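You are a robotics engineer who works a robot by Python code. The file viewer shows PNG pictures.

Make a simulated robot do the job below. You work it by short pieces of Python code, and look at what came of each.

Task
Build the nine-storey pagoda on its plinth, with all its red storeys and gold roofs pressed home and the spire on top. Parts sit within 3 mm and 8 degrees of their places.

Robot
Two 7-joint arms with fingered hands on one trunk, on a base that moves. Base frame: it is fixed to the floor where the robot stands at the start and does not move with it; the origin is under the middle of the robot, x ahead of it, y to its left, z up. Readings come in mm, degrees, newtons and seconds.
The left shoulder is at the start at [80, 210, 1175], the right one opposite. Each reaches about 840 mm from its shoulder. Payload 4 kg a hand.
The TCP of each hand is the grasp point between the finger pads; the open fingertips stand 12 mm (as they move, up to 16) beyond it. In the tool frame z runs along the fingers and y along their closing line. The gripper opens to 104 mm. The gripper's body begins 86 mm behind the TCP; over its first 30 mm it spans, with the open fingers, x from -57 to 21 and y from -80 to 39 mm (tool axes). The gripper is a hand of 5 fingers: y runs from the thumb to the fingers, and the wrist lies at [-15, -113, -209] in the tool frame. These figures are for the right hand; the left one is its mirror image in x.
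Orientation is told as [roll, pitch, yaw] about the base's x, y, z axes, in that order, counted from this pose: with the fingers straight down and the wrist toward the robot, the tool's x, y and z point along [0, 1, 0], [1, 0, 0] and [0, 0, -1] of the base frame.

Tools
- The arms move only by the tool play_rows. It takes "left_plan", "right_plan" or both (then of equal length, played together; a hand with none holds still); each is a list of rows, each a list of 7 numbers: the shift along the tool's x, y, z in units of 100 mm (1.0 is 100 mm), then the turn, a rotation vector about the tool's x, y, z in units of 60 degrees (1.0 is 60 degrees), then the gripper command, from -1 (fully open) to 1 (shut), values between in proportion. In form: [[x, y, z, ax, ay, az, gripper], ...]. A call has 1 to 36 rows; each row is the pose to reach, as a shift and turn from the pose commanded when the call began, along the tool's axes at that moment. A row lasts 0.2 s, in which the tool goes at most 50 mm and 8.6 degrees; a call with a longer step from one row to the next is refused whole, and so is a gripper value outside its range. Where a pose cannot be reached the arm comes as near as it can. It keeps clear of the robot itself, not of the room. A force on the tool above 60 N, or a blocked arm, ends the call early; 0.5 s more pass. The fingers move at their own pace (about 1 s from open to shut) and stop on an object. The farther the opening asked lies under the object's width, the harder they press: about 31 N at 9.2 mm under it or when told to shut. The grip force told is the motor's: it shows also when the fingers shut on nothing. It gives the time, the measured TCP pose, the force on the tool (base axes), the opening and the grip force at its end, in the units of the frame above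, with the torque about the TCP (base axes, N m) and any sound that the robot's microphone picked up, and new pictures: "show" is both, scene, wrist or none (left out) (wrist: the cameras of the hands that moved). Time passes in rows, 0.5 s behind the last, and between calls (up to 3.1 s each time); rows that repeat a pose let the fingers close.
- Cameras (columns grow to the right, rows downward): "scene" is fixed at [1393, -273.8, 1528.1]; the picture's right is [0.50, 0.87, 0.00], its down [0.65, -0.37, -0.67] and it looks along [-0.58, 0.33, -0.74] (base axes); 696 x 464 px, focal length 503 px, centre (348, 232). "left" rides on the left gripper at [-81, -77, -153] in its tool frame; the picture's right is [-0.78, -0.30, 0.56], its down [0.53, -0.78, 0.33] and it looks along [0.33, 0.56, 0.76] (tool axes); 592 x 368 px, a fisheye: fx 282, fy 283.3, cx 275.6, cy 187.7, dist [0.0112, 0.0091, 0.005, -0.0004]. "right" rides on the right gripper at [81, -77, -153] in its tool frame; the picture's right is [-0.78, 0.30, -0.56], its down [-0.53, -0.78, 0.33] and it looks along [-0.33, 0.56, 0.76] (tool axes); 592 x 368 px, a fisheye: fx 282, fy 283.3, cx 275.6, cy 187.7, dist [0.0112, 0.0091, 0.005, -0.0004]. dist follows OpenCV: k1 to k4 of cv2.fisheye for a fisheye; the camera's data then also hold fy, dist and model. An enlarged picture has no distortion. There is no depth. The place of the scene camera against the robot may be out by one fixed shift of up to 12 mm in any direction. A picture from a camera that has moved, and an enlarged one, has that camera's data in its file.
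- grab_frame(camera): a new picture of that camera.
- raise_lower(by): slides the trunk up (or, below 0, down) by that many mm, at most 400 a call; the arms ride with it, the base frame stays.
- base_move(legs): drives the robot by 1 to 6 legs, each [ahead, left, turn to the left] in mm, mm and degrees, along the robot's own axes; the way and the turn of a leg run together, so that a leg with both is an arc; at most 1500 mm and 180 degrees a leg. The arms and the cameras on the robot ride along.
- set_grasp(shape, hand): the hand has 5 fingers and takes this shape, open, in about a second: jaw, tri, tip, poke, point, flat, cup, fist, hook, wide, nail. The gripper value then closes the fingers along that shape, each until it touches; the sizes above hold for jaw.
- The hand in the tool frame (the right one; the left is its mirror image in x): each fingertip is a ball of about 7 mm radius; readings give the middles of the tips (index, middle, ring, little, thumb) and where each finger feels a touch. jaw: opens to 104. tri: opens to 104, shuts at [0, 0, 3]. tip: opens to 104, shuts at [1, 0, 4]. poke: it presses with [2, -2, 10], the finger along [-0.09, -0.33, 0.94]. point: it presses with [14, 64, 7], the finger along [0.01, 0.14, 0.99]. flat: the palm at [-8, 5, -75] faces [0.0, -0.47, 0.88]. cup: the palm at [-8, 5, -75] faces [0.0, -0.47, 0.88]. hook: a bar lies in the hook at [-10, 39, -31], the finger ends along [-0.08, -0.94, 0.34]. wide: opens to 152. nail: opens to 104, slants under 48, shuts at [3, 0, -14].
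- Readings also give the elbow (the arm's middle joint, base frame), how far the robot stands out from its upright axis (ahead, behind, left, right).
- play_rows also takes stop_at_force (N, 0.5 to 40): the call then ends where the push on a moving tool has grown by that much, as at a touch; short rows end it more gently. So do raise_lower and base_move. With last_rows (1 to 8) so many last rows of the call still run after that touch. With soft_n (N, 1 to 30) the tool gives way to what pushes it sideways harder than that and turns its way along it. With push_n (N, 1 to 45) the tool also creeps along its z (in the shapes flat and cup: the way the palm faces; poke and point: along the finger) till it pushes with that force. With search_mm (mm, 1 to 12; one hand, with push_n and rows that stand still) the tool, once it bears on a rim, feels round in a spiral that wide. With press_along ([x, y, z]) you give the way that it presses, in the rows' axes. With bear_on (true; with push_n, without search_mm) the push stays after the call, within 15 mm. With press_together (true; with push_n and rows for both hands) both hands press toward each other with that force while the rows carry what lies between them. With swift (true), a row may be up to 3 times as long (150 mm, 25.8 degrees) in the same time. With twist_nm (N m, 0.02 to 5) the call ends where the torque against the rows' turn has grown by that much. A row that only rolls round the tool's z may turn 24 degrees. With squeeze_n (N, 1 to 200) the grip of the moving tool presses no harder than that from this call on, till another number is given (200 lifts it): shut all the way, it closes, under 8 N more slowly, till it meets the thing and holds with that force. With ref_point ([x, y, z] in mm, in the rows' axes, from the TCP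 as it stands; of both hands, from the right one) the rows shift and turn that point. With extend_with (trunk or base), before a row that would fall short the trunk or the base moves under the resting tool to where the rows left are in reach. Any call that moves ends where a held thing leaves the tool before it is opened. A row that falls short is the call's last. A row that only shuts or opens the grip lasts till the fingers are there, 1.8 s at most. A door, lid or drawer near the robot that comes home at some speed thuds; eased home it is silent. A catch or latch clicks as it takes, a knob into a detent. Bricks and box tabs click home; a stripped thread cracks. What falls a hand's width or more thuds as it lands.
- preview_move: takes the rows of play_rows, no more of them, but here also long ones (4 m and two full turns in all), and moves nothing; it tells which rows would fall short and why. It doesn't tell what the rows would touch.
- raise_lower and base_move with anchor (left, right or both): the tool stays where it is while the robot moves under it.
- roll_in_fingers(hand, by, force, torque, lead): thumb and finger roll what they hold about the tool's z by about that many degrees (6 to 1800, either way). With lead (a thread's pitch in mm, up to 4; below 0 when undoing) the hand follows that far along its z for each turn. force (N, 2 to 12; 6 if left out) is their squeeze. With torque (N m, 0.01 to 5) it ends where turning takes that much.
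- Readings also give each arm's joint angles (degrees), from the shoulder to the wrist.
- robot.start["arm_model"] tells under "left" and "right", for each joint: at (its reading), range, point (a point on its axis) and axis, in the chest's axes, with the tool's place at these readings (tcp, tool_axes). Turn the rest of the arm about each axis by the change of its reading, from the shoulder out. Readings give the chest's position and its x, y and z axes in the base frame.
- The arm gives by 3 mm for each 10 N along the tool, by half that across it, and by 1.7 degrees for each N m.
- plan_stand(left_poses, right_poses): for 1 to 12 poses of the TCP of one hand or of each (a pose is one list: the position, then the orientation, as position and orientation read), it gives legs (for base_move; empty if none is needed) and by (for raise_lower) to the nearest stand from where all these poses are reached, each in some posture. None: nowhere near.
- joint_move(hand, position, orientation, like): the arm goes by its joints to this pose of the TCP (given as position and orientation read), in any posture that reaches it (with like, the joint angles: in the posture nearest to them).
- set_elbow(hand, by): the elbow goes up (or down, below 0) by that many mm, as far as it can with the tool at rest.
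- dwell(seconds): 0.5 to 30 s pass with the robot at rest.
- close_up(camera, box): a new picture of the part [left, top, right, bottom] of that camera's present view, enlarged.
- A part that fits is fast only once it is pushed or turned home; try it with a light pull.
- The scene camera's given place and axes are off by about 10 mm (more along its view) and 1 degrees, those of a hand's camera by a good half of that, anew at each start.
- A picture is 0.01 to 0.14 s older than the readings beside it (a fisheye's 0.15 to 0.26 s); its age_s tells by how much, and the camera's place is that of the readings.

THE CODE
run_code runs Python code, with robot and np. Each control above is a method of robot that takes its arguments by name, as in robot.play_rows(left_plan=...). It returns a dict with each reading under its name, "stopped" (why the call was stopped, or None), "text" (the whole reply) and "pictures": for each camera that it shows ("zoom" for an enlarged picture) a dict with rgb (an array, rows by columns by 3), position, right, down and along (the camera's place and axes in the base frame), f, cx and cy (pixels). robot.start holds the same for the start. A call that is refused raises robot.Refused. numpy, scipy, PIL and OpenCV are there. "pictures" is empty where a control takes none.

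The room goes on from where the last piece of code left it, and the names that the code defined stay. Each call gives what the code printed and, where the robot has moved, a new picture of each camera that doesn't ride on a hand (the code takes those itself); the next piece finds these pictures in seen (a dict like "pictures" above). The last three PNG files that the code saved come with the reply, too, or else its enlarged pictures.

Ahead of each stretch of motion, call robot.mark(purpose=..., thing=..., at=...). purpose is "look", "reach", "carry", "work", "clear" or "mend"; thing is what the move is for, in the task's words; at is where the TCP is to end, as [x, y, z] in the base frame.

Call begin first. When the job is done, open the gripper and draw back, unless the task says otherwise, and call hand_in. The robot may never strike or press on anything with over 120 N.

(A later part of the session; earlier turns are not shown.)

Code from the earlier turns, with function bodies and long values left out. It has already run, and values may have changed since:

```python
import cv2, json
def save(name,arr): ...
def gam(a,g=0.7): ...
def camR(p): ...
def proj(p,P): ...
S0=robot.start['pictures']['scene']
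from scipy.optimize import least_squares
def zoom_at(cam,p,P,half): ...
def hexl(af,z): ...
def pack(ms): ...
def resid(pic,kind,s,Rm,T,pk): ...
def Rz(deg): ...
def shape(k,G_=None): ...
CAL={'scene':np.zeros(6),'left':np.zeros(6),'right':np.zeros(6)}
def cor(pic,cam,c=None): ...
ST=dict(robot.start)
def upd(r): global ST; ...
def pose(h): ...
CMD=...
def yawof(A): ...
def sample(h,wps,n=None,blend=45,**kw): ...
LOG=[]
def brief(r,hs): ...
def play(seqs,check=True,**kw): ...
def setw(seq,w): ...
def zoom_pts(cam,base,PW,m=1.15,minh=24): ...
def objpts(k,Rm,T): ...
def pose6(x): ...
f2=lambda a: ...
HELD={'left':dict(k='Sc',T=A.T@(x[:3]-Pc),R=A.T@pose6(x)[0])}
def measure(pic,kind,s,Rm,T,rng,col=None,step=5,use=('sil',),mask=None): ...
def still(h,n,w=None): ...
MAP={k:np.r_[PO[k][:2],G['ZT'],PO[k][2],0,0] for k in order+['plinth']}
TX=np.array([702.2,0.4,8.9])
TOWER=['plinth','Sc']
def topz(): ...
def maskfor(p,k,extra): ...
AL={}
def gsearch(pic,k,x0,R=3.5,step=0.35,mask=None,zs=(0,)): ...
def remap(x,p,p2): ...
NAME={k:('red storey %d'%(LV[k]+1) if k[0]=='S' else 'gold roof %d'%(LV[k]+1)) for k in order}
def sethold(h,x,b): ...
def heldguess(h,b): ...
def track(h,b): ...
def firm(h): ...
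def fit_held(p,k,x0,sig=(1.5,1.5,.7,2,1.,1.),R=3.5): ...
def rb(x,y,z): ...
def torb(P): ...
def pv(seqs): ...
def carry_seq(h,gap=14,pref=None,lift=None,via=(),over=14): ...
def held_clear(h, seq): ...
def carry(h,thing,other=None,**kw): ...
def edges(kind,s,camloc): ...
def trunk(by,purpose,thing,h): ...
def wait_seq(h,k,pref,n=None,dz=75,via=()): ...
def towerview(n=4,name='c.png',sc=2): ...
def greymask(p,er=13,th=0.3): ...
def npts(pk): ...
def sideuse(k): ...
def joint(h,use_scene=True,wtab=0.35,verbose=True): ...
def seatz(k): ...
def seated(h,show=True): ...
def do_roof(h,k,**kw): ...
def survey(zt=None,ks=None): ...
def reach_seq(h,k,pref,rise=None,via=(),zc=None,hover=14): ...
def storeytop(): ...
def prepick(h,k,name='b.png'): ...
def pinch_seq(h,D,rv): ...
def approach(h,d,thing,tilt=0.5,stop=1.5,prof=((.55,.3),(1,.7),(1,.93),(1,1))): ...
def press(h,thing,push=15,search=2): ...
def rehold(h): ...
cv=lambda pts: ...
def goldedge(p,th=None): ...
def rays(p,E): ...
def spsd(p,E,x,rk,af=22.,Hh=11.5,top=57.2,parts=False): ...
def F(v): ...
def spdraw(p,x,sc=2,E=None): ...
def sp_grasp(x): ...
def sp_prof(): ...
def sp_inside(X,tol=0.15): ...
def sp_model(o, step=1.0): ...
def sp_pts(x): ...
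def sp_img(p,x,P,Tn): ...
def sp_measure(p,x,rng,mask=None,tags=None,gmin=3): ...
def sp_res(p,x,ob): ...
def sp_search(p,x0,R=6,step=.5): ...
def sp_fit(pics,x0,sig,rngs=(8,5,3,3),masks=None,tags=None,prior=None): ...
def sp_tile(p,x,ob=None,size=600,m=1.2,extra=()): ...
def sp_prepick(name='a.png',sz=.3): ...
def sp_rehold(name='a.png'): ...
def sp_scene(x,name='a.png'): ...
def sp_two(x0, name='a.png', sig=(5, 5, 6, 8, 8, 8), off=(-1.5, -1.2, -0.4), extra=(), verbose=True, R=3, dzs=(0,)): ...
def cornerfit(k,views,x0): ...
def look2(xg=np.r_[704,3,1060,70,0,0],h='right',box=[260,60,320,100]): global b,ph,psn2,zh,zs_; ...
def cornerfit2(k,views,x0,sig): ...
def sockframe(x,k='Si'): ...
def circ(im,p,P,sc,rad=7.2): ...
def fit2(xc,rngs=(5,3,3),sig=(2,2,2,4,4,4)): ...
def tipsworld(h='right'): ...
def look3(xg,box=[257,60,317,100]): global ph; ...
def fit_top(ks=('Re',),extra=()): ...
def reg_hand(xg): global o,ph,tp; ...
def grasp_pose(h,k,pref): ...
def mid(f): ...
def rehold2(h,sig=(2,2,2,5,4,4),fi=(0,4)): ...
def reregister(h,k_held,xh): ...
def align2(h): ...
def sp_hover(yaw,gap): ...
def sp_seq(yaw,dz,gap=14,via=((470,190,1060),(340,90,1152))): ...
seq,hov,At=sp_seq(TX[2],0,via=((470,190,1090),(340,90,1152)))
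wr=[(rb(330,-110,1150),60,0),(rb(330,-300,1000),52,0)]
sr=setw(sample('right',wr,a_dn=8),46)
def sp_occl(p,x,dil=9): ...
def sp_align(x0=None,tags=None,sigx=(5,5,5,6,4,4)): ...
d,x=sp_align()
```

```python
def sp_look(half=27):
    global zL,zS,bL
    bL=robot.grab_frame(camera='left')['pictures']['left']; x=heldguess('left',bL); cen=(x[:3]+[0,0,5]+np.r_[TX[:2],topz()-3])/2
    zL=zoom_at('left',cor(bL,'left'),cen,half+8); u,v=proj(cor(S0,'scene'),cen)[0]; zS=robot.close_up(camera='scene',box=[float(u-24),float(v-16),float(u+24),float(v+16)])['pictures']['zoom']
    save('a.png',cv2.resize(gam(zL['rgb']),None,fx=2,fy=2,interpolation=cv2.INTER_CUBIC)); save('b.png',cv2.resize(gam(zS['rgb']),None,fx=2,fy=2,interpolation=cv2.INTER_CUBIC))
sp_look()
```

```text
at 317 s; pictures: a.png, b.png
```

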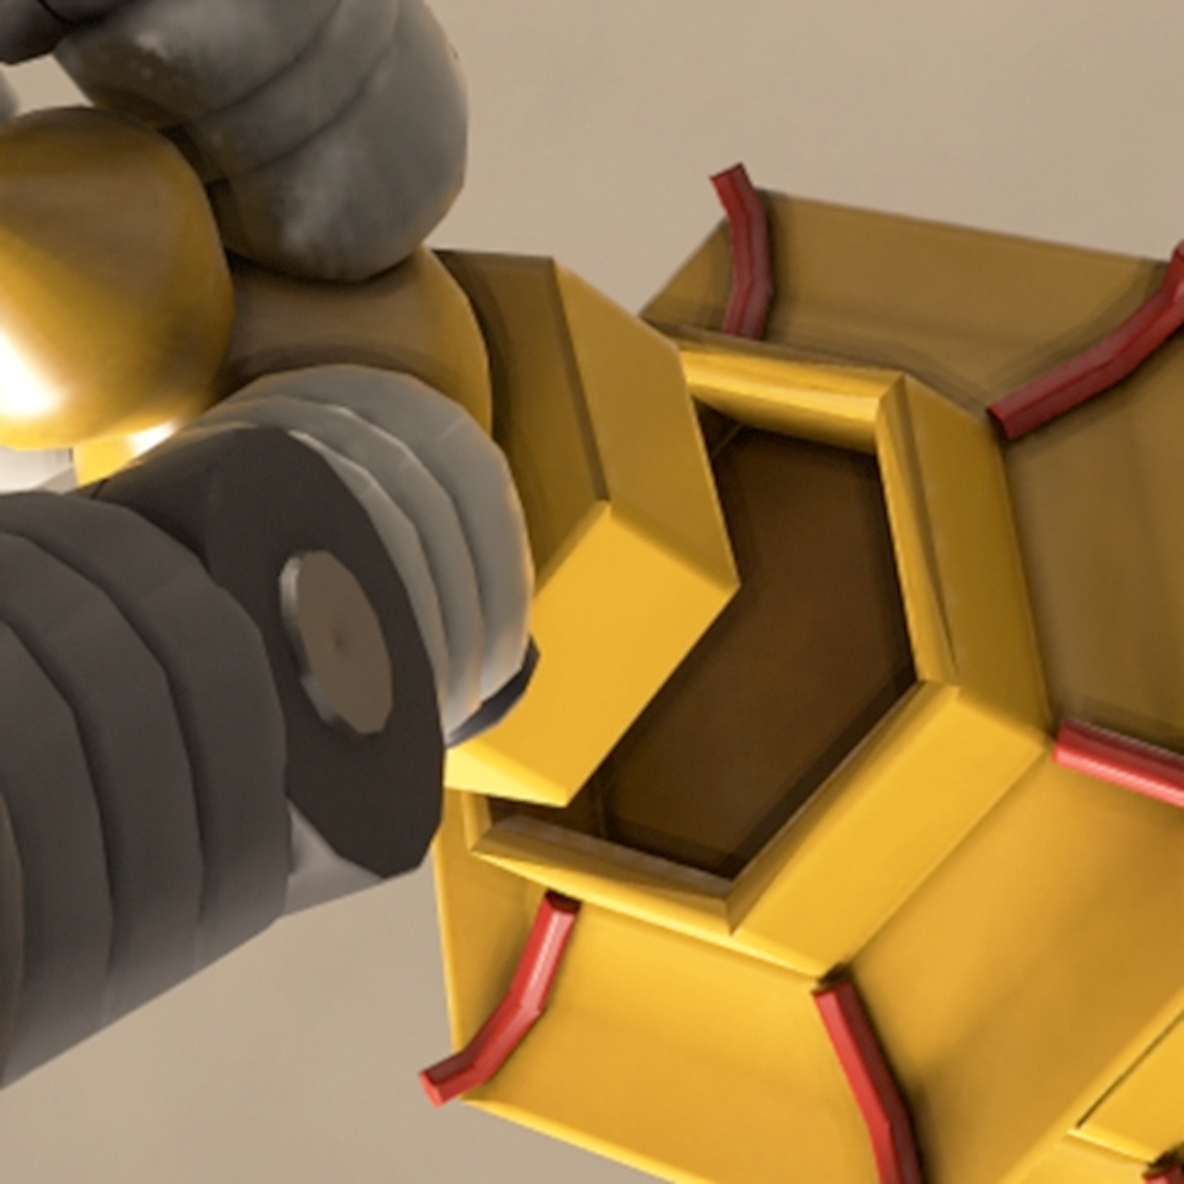

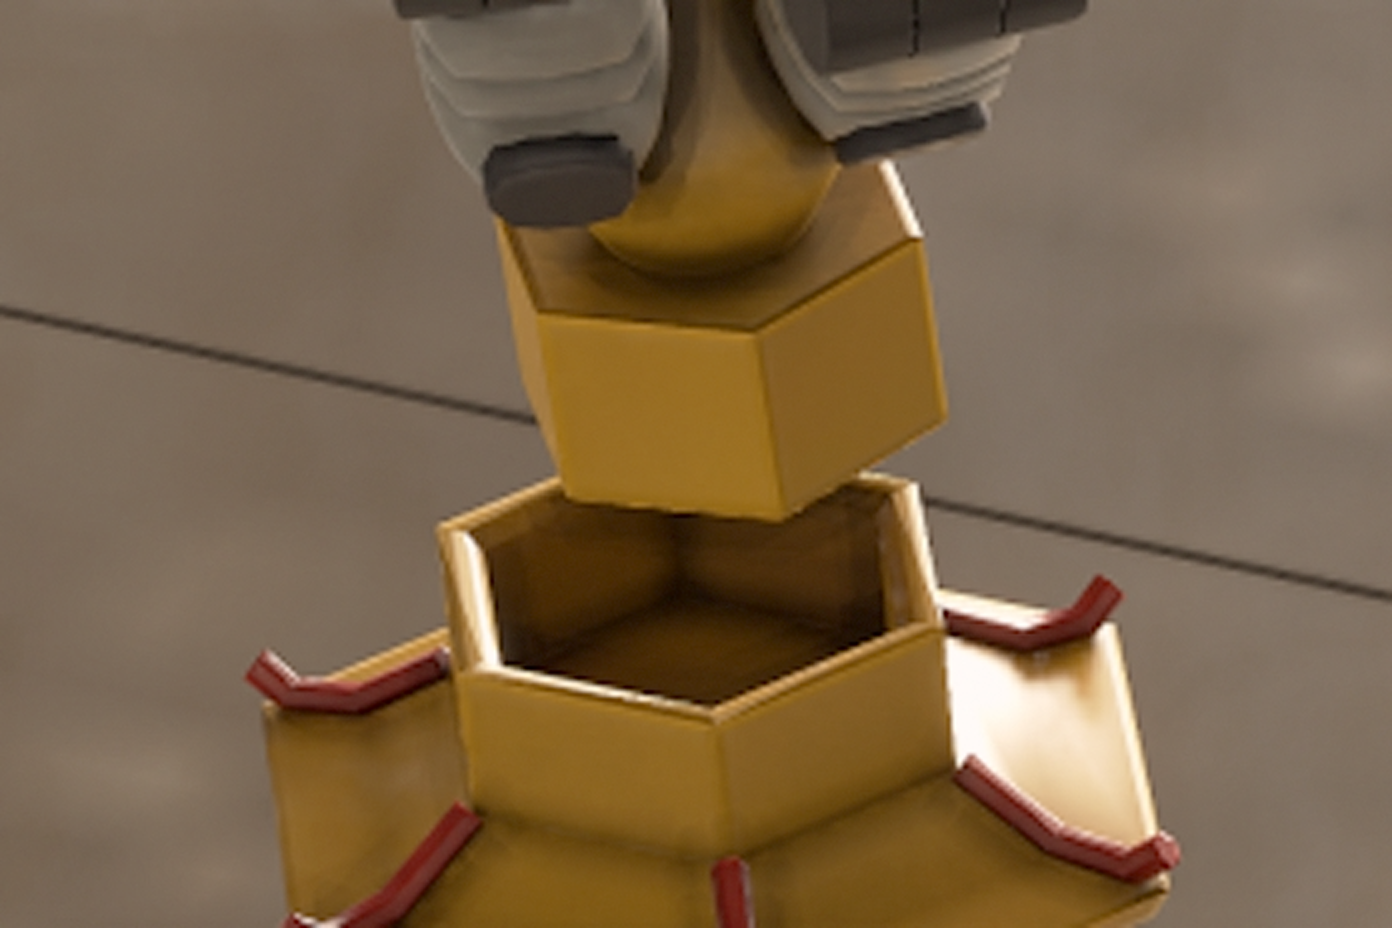

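```python
def sp_corners(Lh,Ls,x0):
    pL=cor(zL,'left',CAL['left']+AL['c']); pS=cor(zS,'scene'); Rt,Tt=pose6(MAP['Rf'])
    def model(v):
        Rm,T=pose6(v[:6]); R2=Rz(v[15])@Rt
        return {'top':T+hexl(v[11],v[12])@Rm.T,'bot':T+hexl(v[11],0)@Rm.T,'ct':Tt+hexl(v[13],20.1)@R2.T,'cb':Tt+hexl(v[13],v[14])@R2.T}
    def cams(v): return dict(pL,position=pL['position']+v[6:9]),dict(pS,cx=pS['cx']+v[9],cy=pS['cy']+v[10])
    v0=np.r_[x0,0,0,0,0,0,22,11.9,27.6,10.5,0]; sg=np.r_[5,5,5,8,5,5,2,2,2,5,5,.3,.4,.5,.7,1]; v=v0.copy()
    for it in range(3):
        M=model(v); idx=[[int(np.argmin(np.linalg.norm(proj(p,M[n])-((np.array(uv)+.5)/2-.5),axis=1))) for n,uv in L] for p,L in zip(cams(v),(Lh,Ls))]
        def f(v):
            M=model(v); return np.concatenate([proj(p,M[n][i])[0]-((np.array(uv)+.5)/2-.5) for p,L,I in zip(cams(v),(Lh,Ls),idx) for (n,uv),i in zip(L,I)]+[(v-v0)/sg])
        r=least_squares(f,v,loss='soft_l1'); v=r.x
    x=v[:6]; d=np.r_[TX[:2]-x[:2],x[2]-topz(),(TX[2]+v[15]-x[3]+30)%60-30]
    print('dx,dy,gap,dyaw',f2(d),'tilt',f2(x[4:]),'sd',f2(np.sqrt(np.diag(np.linalg.inv(r.jac.T@r.jac)))[:6]),'rest',f2(v[6:])); print(idx,r.fun[:-16].round(1).tolist())
    sethold('left',np.r_[x[:3]-(cams(v)[0]['position']-cor(zL,'left')['position']),x[3:]],bL); print(HELD['left']['T']); AL['x']=x; return d,x
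Lh=[('top',(553,259)),('top',(607,501)),('bot',(680,348)),('bot',(740,586)),('bot',(566,806)),('ct',(904,373)),('ct',(960,686)),('ct',(733,931)),('ct',(470,852)),('cb',(1000,422)),('cb',(1050,742)),('cb',(828,975))]
Ls=[('top',(497,222)),('top',(540,315)),('top',(758,331)),('top',(921,238)),('top',(888,160)),('bot',(565,497)),('bot',(783,522)),('bot',(948,418)),('ct',(438,525)),('ct',(467,674)),('ct',(716,722)),('ct',(943,625)),('ct',(918,484)),('cb',(475,812)),('cb',(730,862)),('cb',(957,768))]
d,x=sp_corners(Lh,Ls,x)
```

```text
dx,dy,gap,dyaw [-1.67, -2.9, 10.53, -7.34] tilt [2.58, -0.62] sd [0.17, 0.07, 0.16, 0.45, 0.37, 0.77] rest [0.8, 0.57, -1.72, 3.35, -5.93, 21.99, 11.5, 27.42, 11.22, -0.08]
[[4, 3, 4, 3, 2, 4, 3, 2, 1, 4, 3, 2], [3, 4, 5, 0, 1, 4, 5, 0, 3, 4, 5, 0, 1, 4, 5, 0]] [-4.0, 1.0, 0.3, 2.6, -4.2, -0.9, -1.6, -0.3, 0.3, 0.1, 1.1, -0.2, 0.4, -0.1, -0.6, 0.4, 1.4, -3.4, -1.4, 3.6, 2.1, -2.9, 1.4, -0.1, -2.6, -9.2, -1.2, 0.6, -1.7, 1.8, 0.6, 0.8, -7.6, -15.8, 1.3, 2.7, -0.3, -0.4, 0.0, 4.0, 2.2, -0.3, -2.3, -1.8, -0.1, 0.4, 1.0, 1.1, 0.5, -0.9, 1.9, -0.8, 0.1, 0.5, 0.2, -0.5]
[ 0.6 -0.8 32.6]
at 317 s; pictures: none, as the robot has not moved
```

```python
AL['x']=np.r_[x[:4],2.8,0.0]; dm=np.array([-1.6,-2.9,11.0,-6.8])
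r=approach('left',dm,'spire',tilt=1.0,stop=4,prof=((.5,.25),(.9,.65),(1,.93),(1,1)))
```

```text
t 318.5 stopped None []
  left [698.6, 2.4, 1127.5] [-0.1, -9.5, -16.7] cmd [ 698.6    0.9 1127. ] F [-0.1, 0.0, -1.1] T [-0.02, -0.02, -0.01] w 6.0 gf 8.4 tips [[-9.0, 8.1, 3.7], [9.0, 8.9, 5.7], [-2.5, -11.2, 3.0]] q [-10.8, -28.5, -18.5, 134.5, 15.5, -67.2, -33.0] elb [289.3, -16.0, 1206.9]
  | left_touch: [[-5.2, 4.7, 5.9], [5.6, 6.8, 10.2], -, -, [-2.3, -6.3, 5.1]]
  | left joints allow a turn about the tool's z of: [70.0, -60.0]
at 319 s; pictures: scene
```

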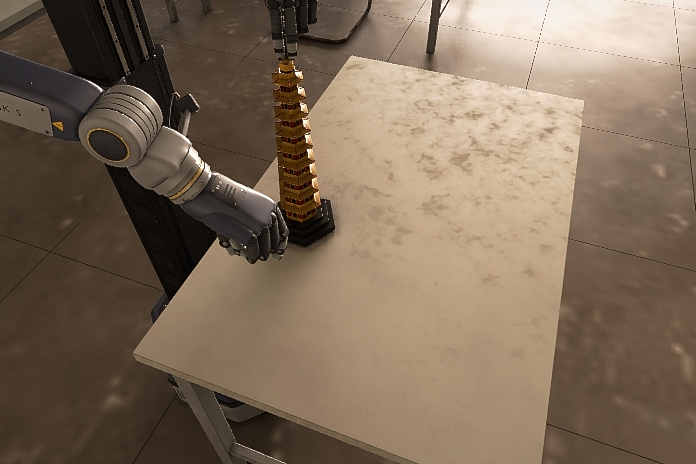

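```python
d,x=sp_align(); import shutil
try:
    im=np.array(__import__('PIL.Image',fromlist=['Image']).open('a.png')); save('c.png',im)
except Exception as e: print(e)
sp_look()
```

```text
held [703.81, -0.28, 1094.45, 4.3, -0.19, -0.96] {'n': [107], 'med': [0.89], 'sd': [0.22, 0.12, 0.28, 1.39, 0.23, 0.43]}
tower in hand picture ([1.6, -1.2, 0.0], np.float64(1.41))
tower in scene ([-0.6, 0.6, 0.0], np.float64(1.1))
scene search [1.0, -0.6, 0.0, 0.0, 0.0, 0.0]
dx,dy,gap,dyaw [0.65, -0.28, 4.33, 9.05] tilt [-1.46, 0.95] sd [0.24, 0.16, 0.14, 1.25, 0.28, 0.54] c [-0.62, 1.28, -0.71, 0.03, -0.02, -0.05] sh [1.31, 2.23] {'held': (103, 1.08), 'Sheld': (128, 0.5), 'hRb': (132, 0.36), 'hRe': (126, 0.22), 'hRf': (156, 0.18), 'SRf': (88, 0.49)}
T [-0.8 -1.3 31.9] Pc-CMD [0.9, 0.39, -0.23] rot [-0.1, -0.31, -0.17]
at 319 s; pictures: c.png, a.png, b.png
```

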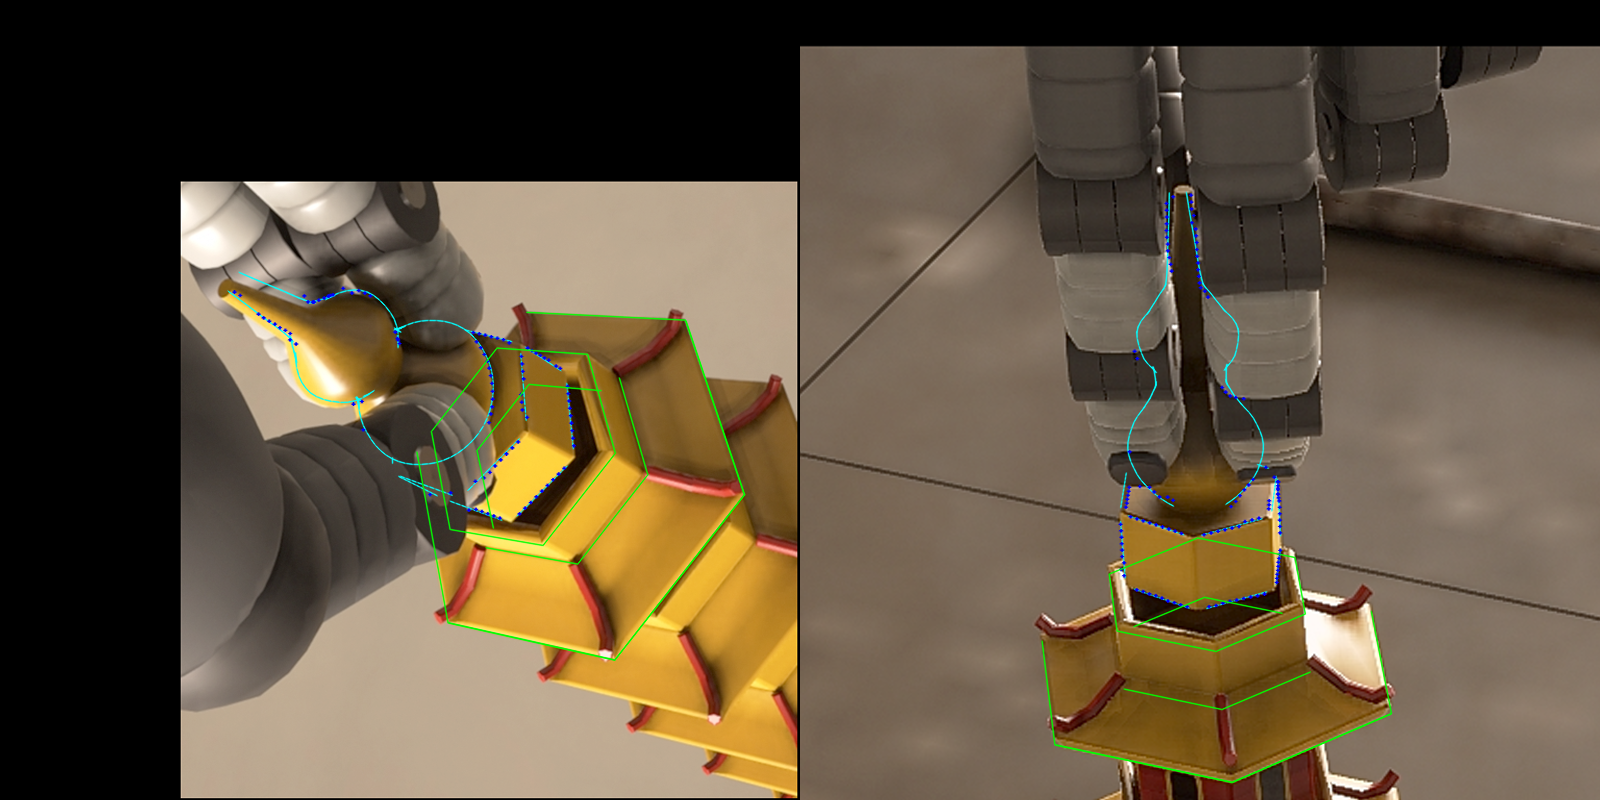

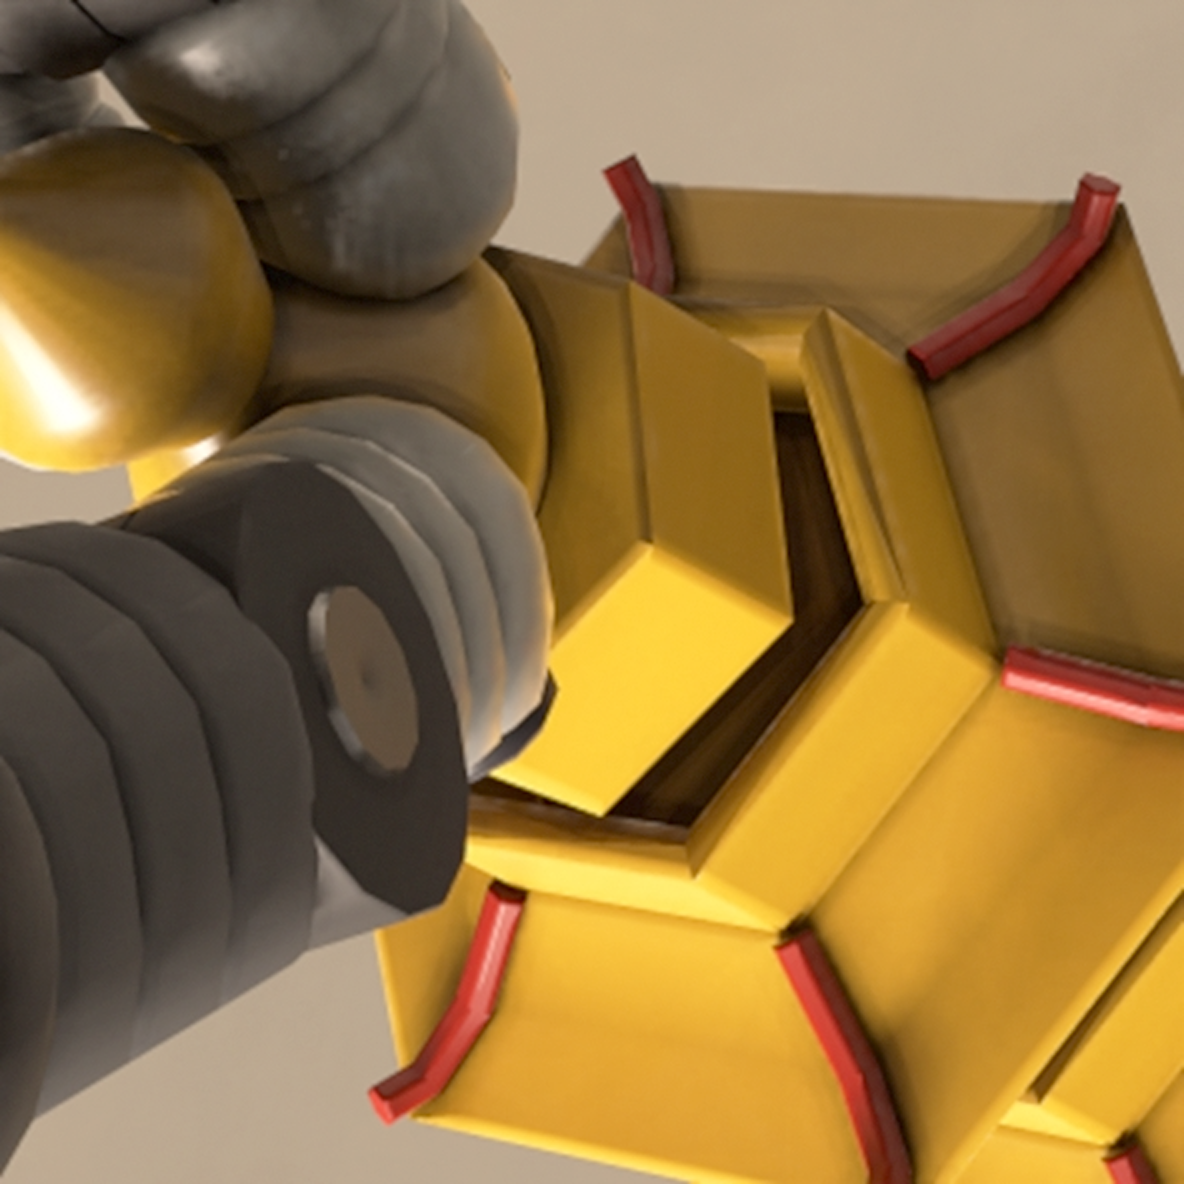

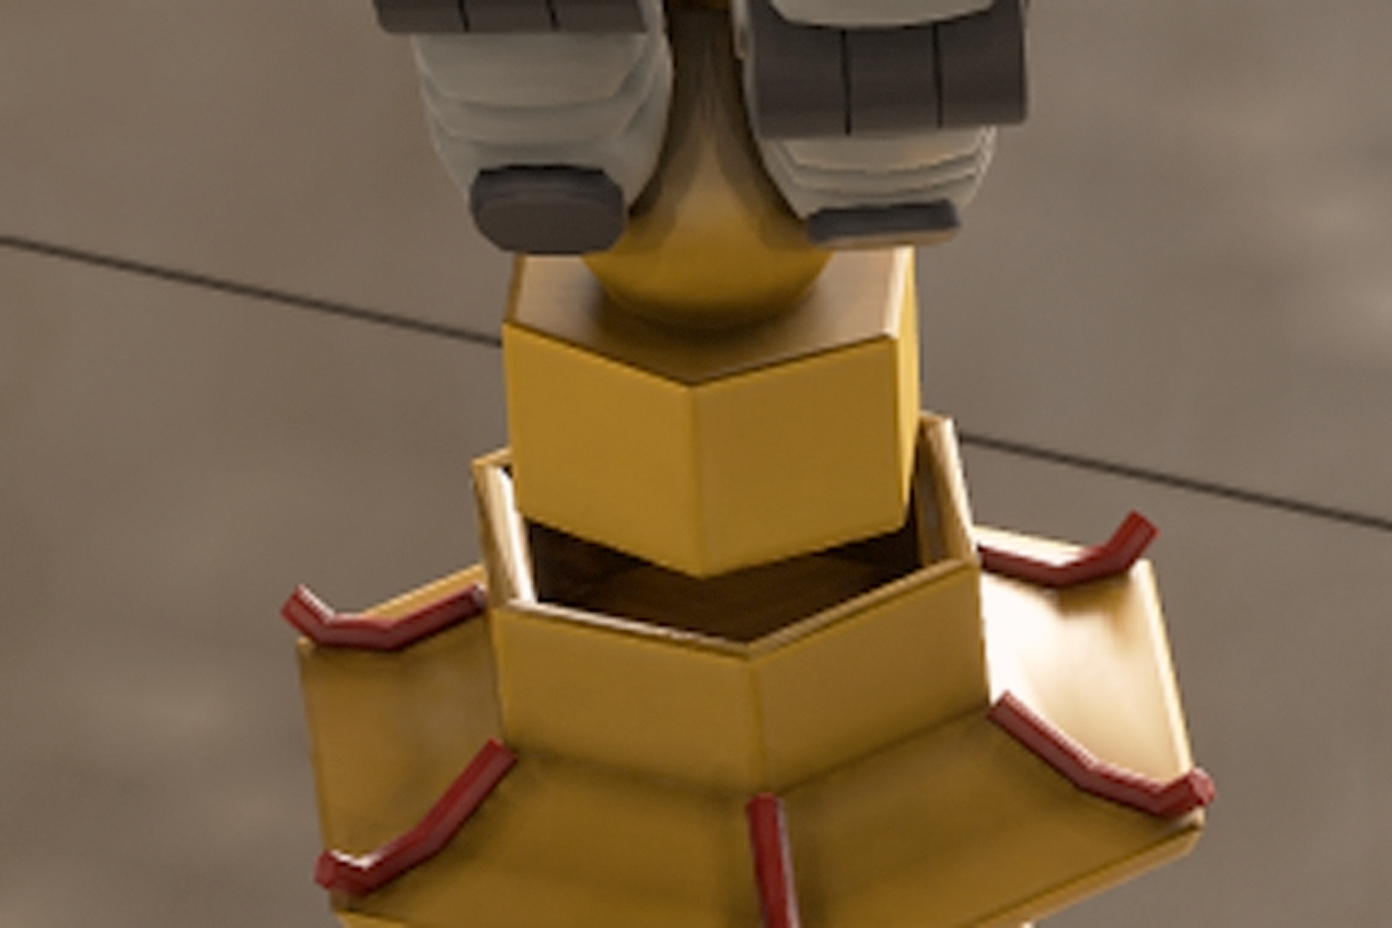

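```python
xprev=x.copy(); r=upd(robot.dwell(seconds=1.0)); brief(r,['left'])
```

```text
t 319.5 stopped None []
  left [698.5, 2.5, 1127.4] [-0.1, -9.5, -16.6] cmd [ 698.6    0.9 1127. ] F [-0.6, 0.0, 0.2] T [0.0, 0.04, -0.02] w 6.0 gf 7.9 tips [[-9.0, 8.1, 3.7], [9.9, 8.8, 5.9], [-2.5, -11.2, 3.0]] q [-10.7, -28.5, -18.6, 134.5, 15.3, -67.2, -32.9] elb [289.3, -16.0, 1206.9]
  | left_mean force: [-0.17, -0.05, -0.05]
  | left_touch: [[-4.4, 5.9, 6.1], [5.5, 6.5, 11.0], -, -, [-2.0, -5.8, 5.2]]
  | right_mean force: [-0.03, -0.07, 0.13]
at 320 s; pictures: scene
```

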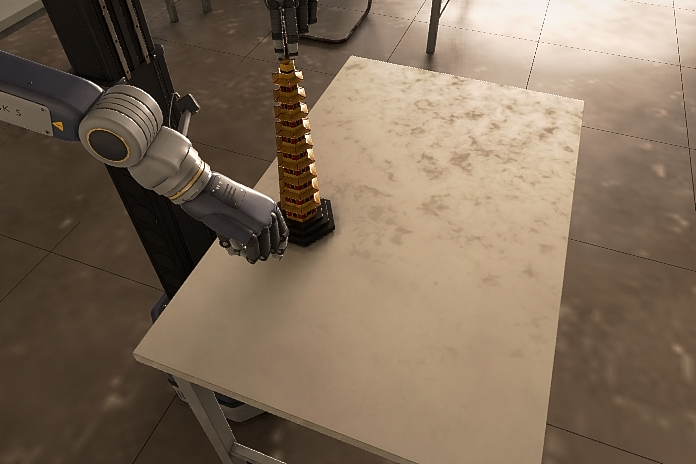

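```python
d,x=sp_align(); print('change',f2(x-xprev))
im=np.array(__import__('PIL.Image',fromlist=['Image']).open('a.png')); save('c.png',im); sp_look()
```

```text
held [702.93, 0.28, 1095.13, 3.25, -1.09, 0.47] {'n': [138], 'med': [0.56], 'sd': [0.21, 0.11, 0.28, 1.3, 0.19, 0.38]}
tower in hand picture ([1.6, -1.2, 0.0], np.float64(1.28))
tower in scene ([-0.3, 0.6, 0.0], np.float64(1.1))
scene search [3.0, -0.6, 0.0, 0.0, 0.0, 0.0]
dx,dy,gap,dyaw [0.68, -1.15, 4.14, 4.87] tilt [-1.13, 1.07] sd [0.23, 0.16, 0.14, 1.27, 0.22, 0.45] c [-0.56, 1.22, -0.42, 0.03, -0.05, -0.02] sh [1.46, 2.26] {'held': (141, 0.84), 'Sheld': (133, 0.64), 'hRb': (135, 0.36), 'hRe': (124, 0.26), 'hRf': (154, 0.21), 'SRf': (87, 0.45)}
T [ 0.1 -1.6 31.7] Pc-CMD [0.77, 0.54, -0.29] rot [-0.09, -0.28, -0.11]
change [-0.03, 0.86, -0.19, 4.18, 0.33, 0.12]
at 320 s; pictures: c.png, a.png, b.png
```

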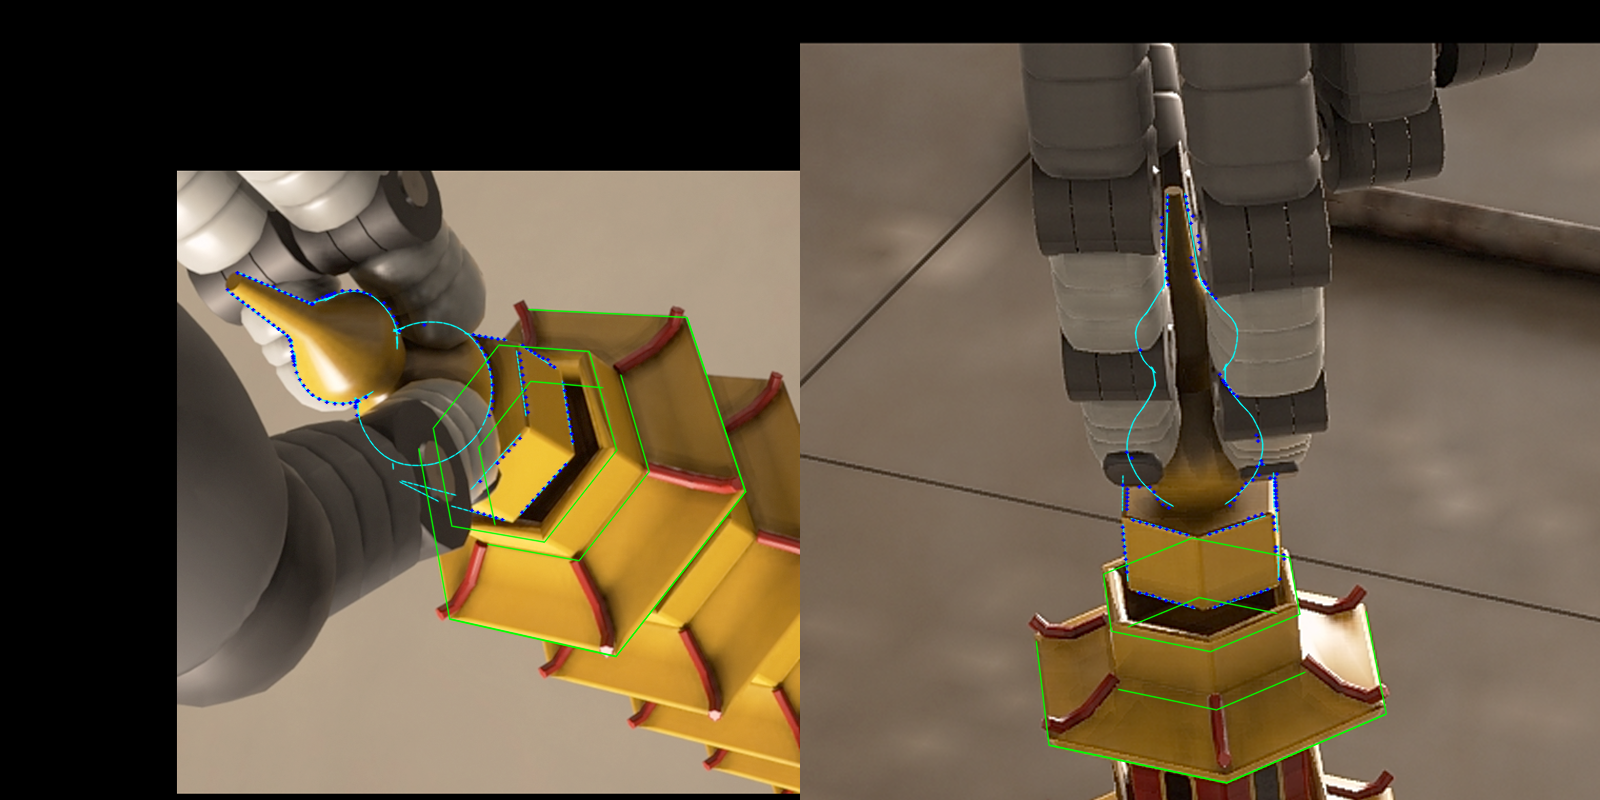

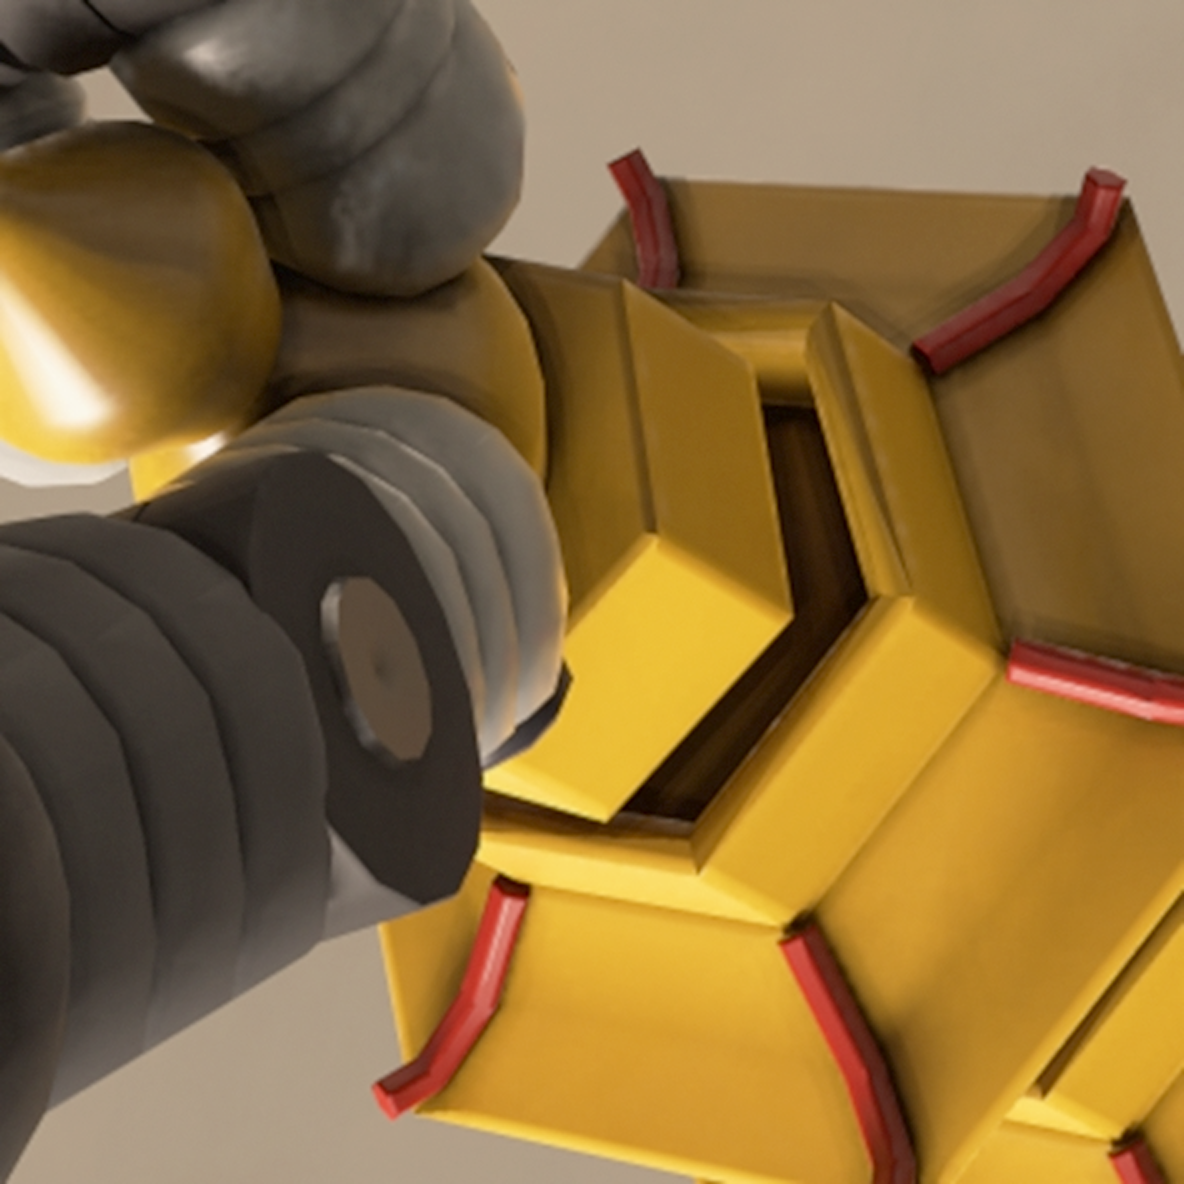

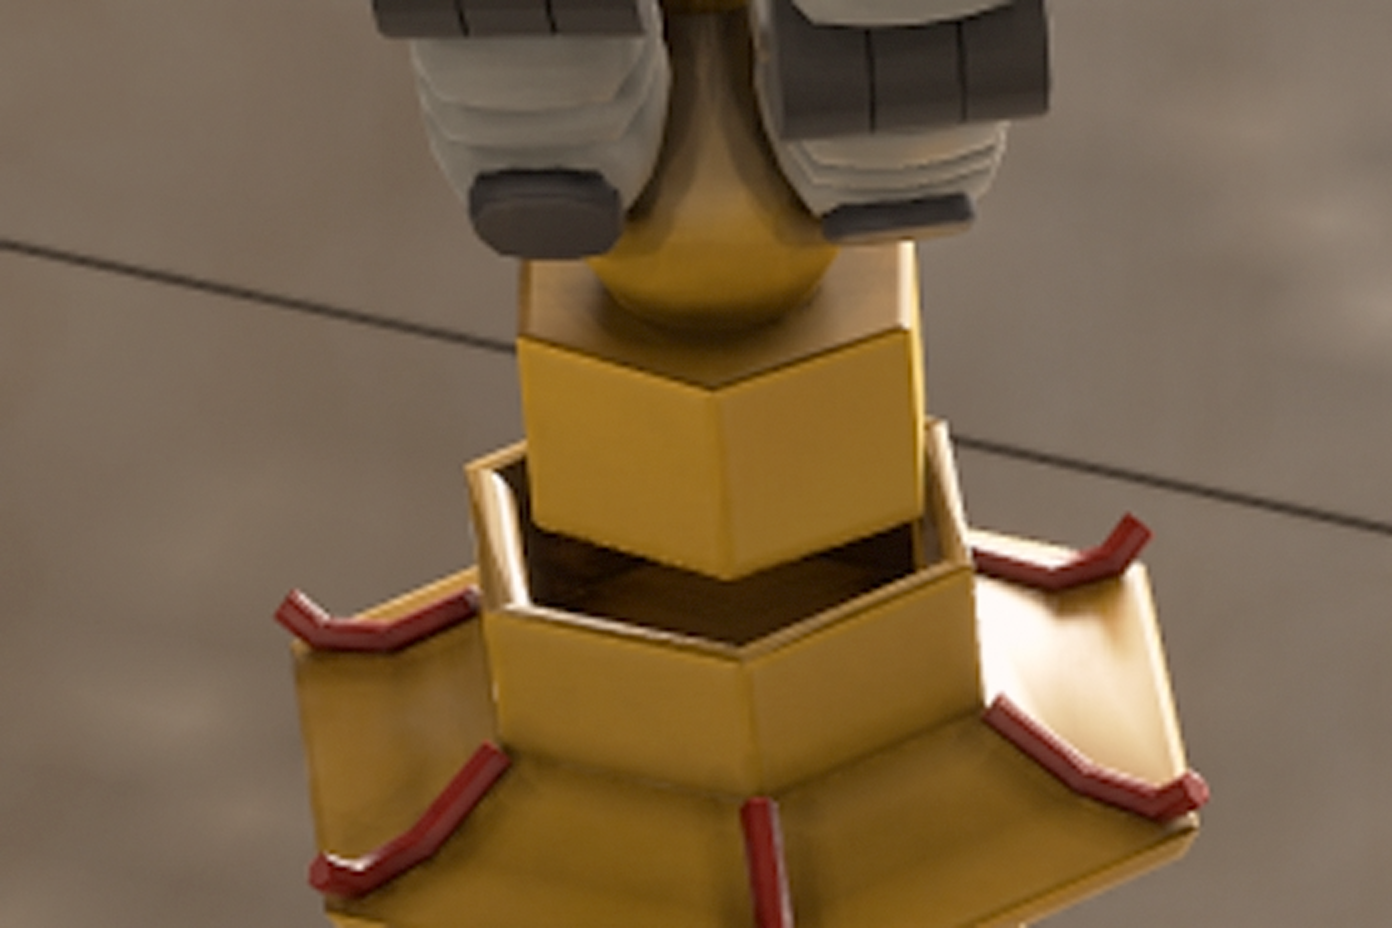

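```python
AL['x']=np.r_[x[:4],-0.6,0.6]; dm=np.array([0.5,-0.8,4.0,4.5])
r=approach('left',dm,'spire',tilt=1.0,stop=-3.5,prof=((1,.3),(1,.55),(1,.8),(1,1)))
```

```text
t 320.8 stopped None []
  left [696.3, -0.8, 1120.3] [0.5, -9.7, -12.2] cmd [ 698.7   -0.5 1119.4] F [0.1, -0.2, -0.7] T [-0.01, 0.02, 0.01] w 6.4 gf 8.2 tips [[-9.0, 8.1, 3.7], [9.5, 9.5, 5.1], [-2.5, -11.2, 3.0]] q [-10.6, -32.4, -22.0, 134.0, 8.3, -60.6, -28.3] elb [274.3, -24.9, 1219.5]
  | left_touch: [[-5.5, 4.6, 6.4], [6.2, 7.2, 11.1], -, -, [-2.6, -6.7, 5.5]]
  | left joints allow a turn about the tool's z of: [80.0, -40.0]
at 321 s; pictures: scene
```

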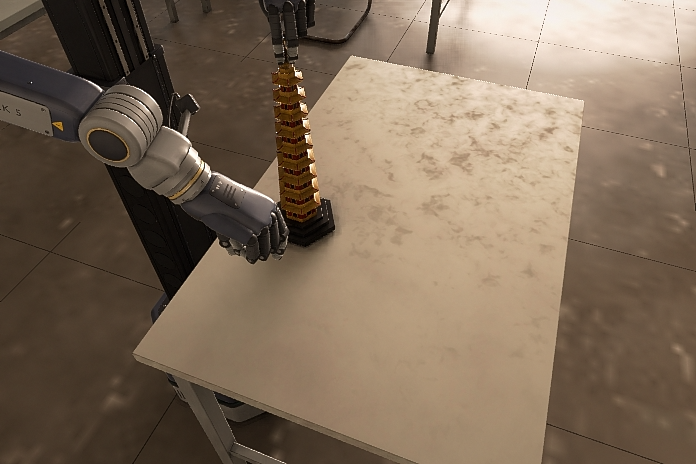

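```python
sp_look()
```

```text
at 321 s; pictures: a.png, b.png
```

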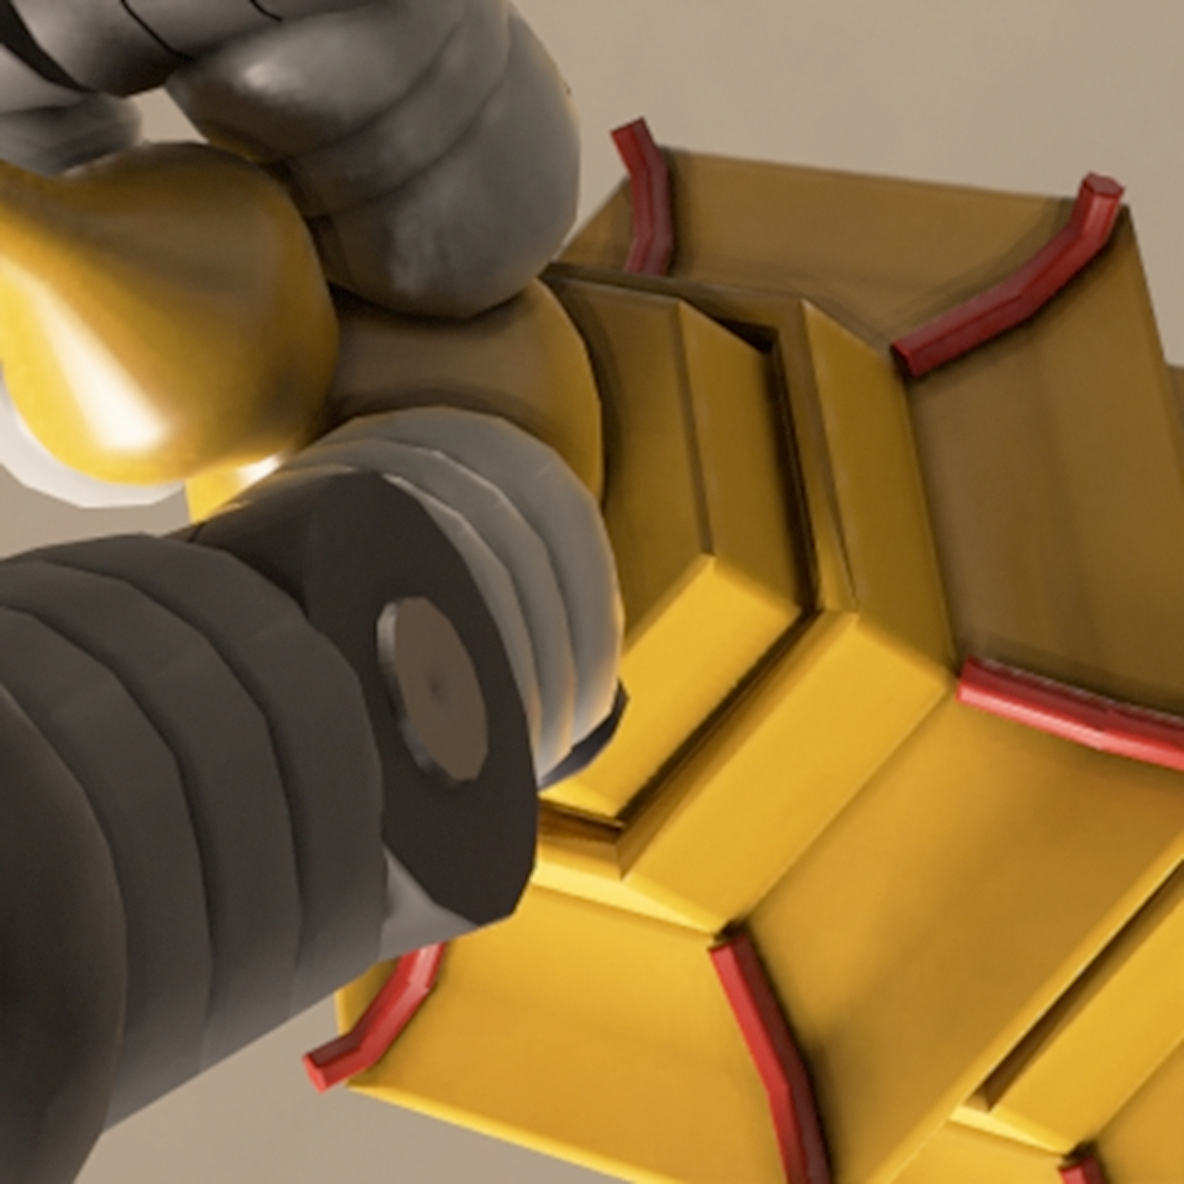

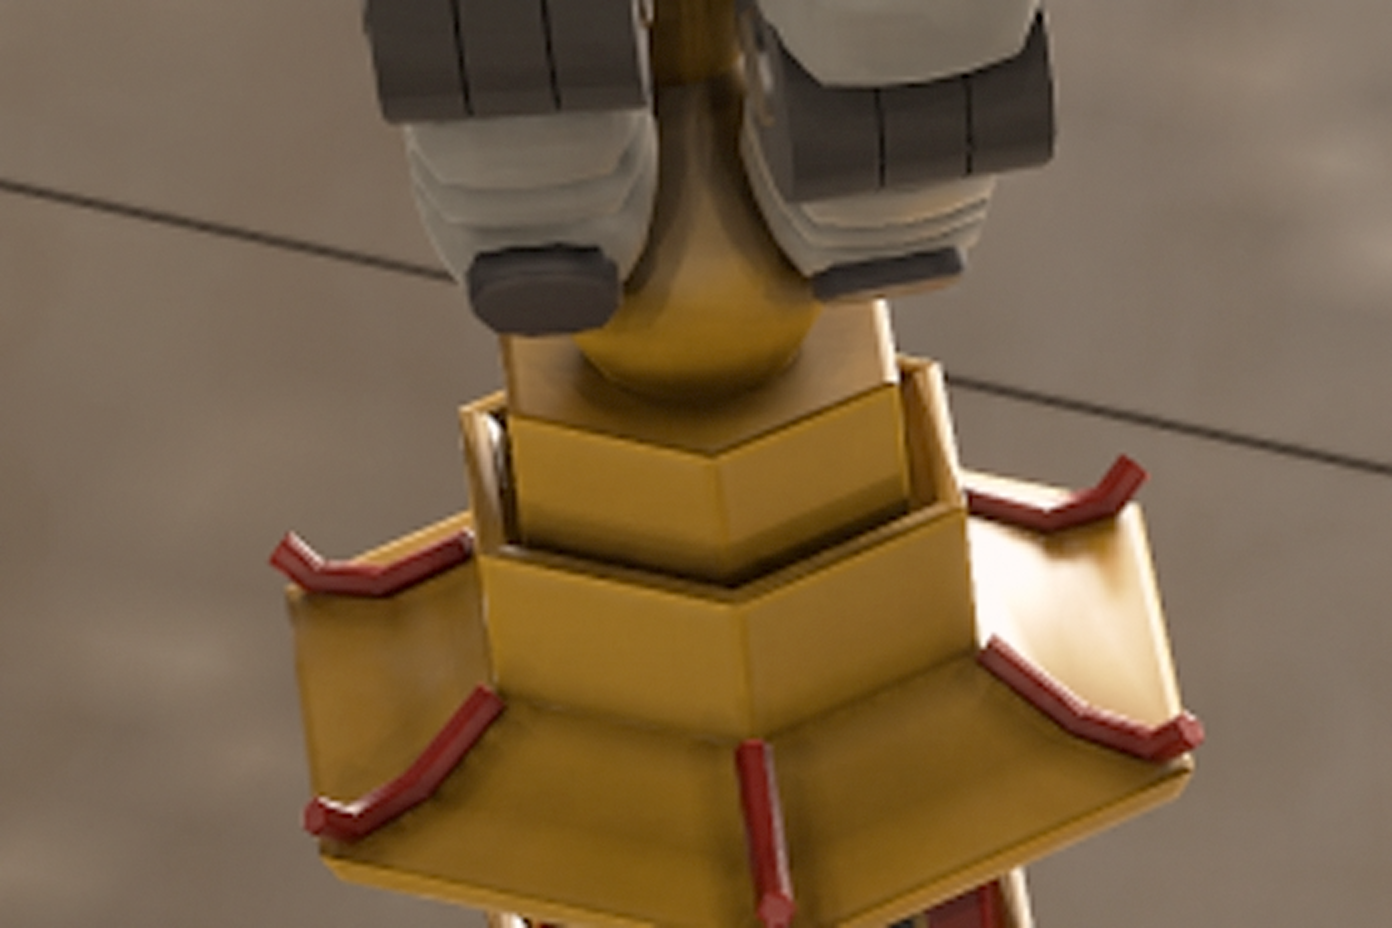

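```python
h='left'; P,A,w=CMD[h]; dn=(pose(h)[1].T@np.array([0,0,-1.]))
robot.mark(purpose='work',thing='spire',at=(P-[0,0,4.5]).tolist())
z0=ST['left_position'][2]
r=upd(robot.play_rows(left_plan=still(h,1),push_n=12,search_mm=1,press_along=dn.tolist())); LOG.append(r['text']); brief(r,[h]); print('sank',z0-r['left_position'][2])
```

```text
t 322.7 stopped stopped in row 1 (left hand): it sank and bears again, or is held from two sides; the commanded pose is now the measured one [('heard', 'snap')]
  left [697.9, -0.8, 1114.7] [0.8, -10.4, -12.2] cmd [ 698.7   -0.5 1119.4] F [-0.7, 0.0, 3.4] T [-0.02, 0.03, 0.02] w 5.8 gf 8.2 tips [[-8.4, 8.7, 4.2], [9.5, 9.5, 5.1], [-4.2, -10.0, 1.8]] q [-11.0, -33.3, -21.2, 133.1, 9.2, -58.3, -29.3] elb [272.1, -26.4, 1223.5]
  | left_mean force: [-0.08, 0.28, 5.7]
  | left_touch: [[-6.0, 5.6, 6.2], [5.5, 7.5, 11.3], -, -, [-2.8, -6.3, 5.2]]
  | right_mean force: [0.06, 0.08, 0.15]
  | left joints allow a turn about the tool's z of: [80.0, -40.0]
  | the left tool went since the first touch: [1.1, 0.2, -1.1]
  | heard: snap
  | stopped in row 1 (left hand): it sank and bears again, or is held from two sides; the commanded pose is now the measured one
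sank 5.599999999999909
at 323 s; pictures: scene
```

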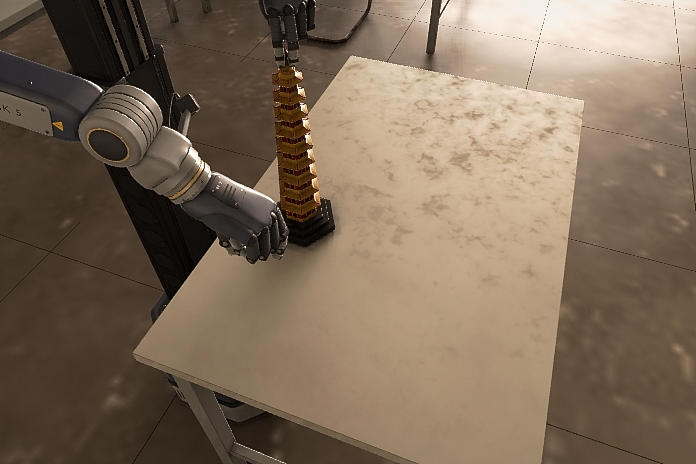

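```python
sp_look()
```

```text
at 323 s; pictures: a.png, b.png
```

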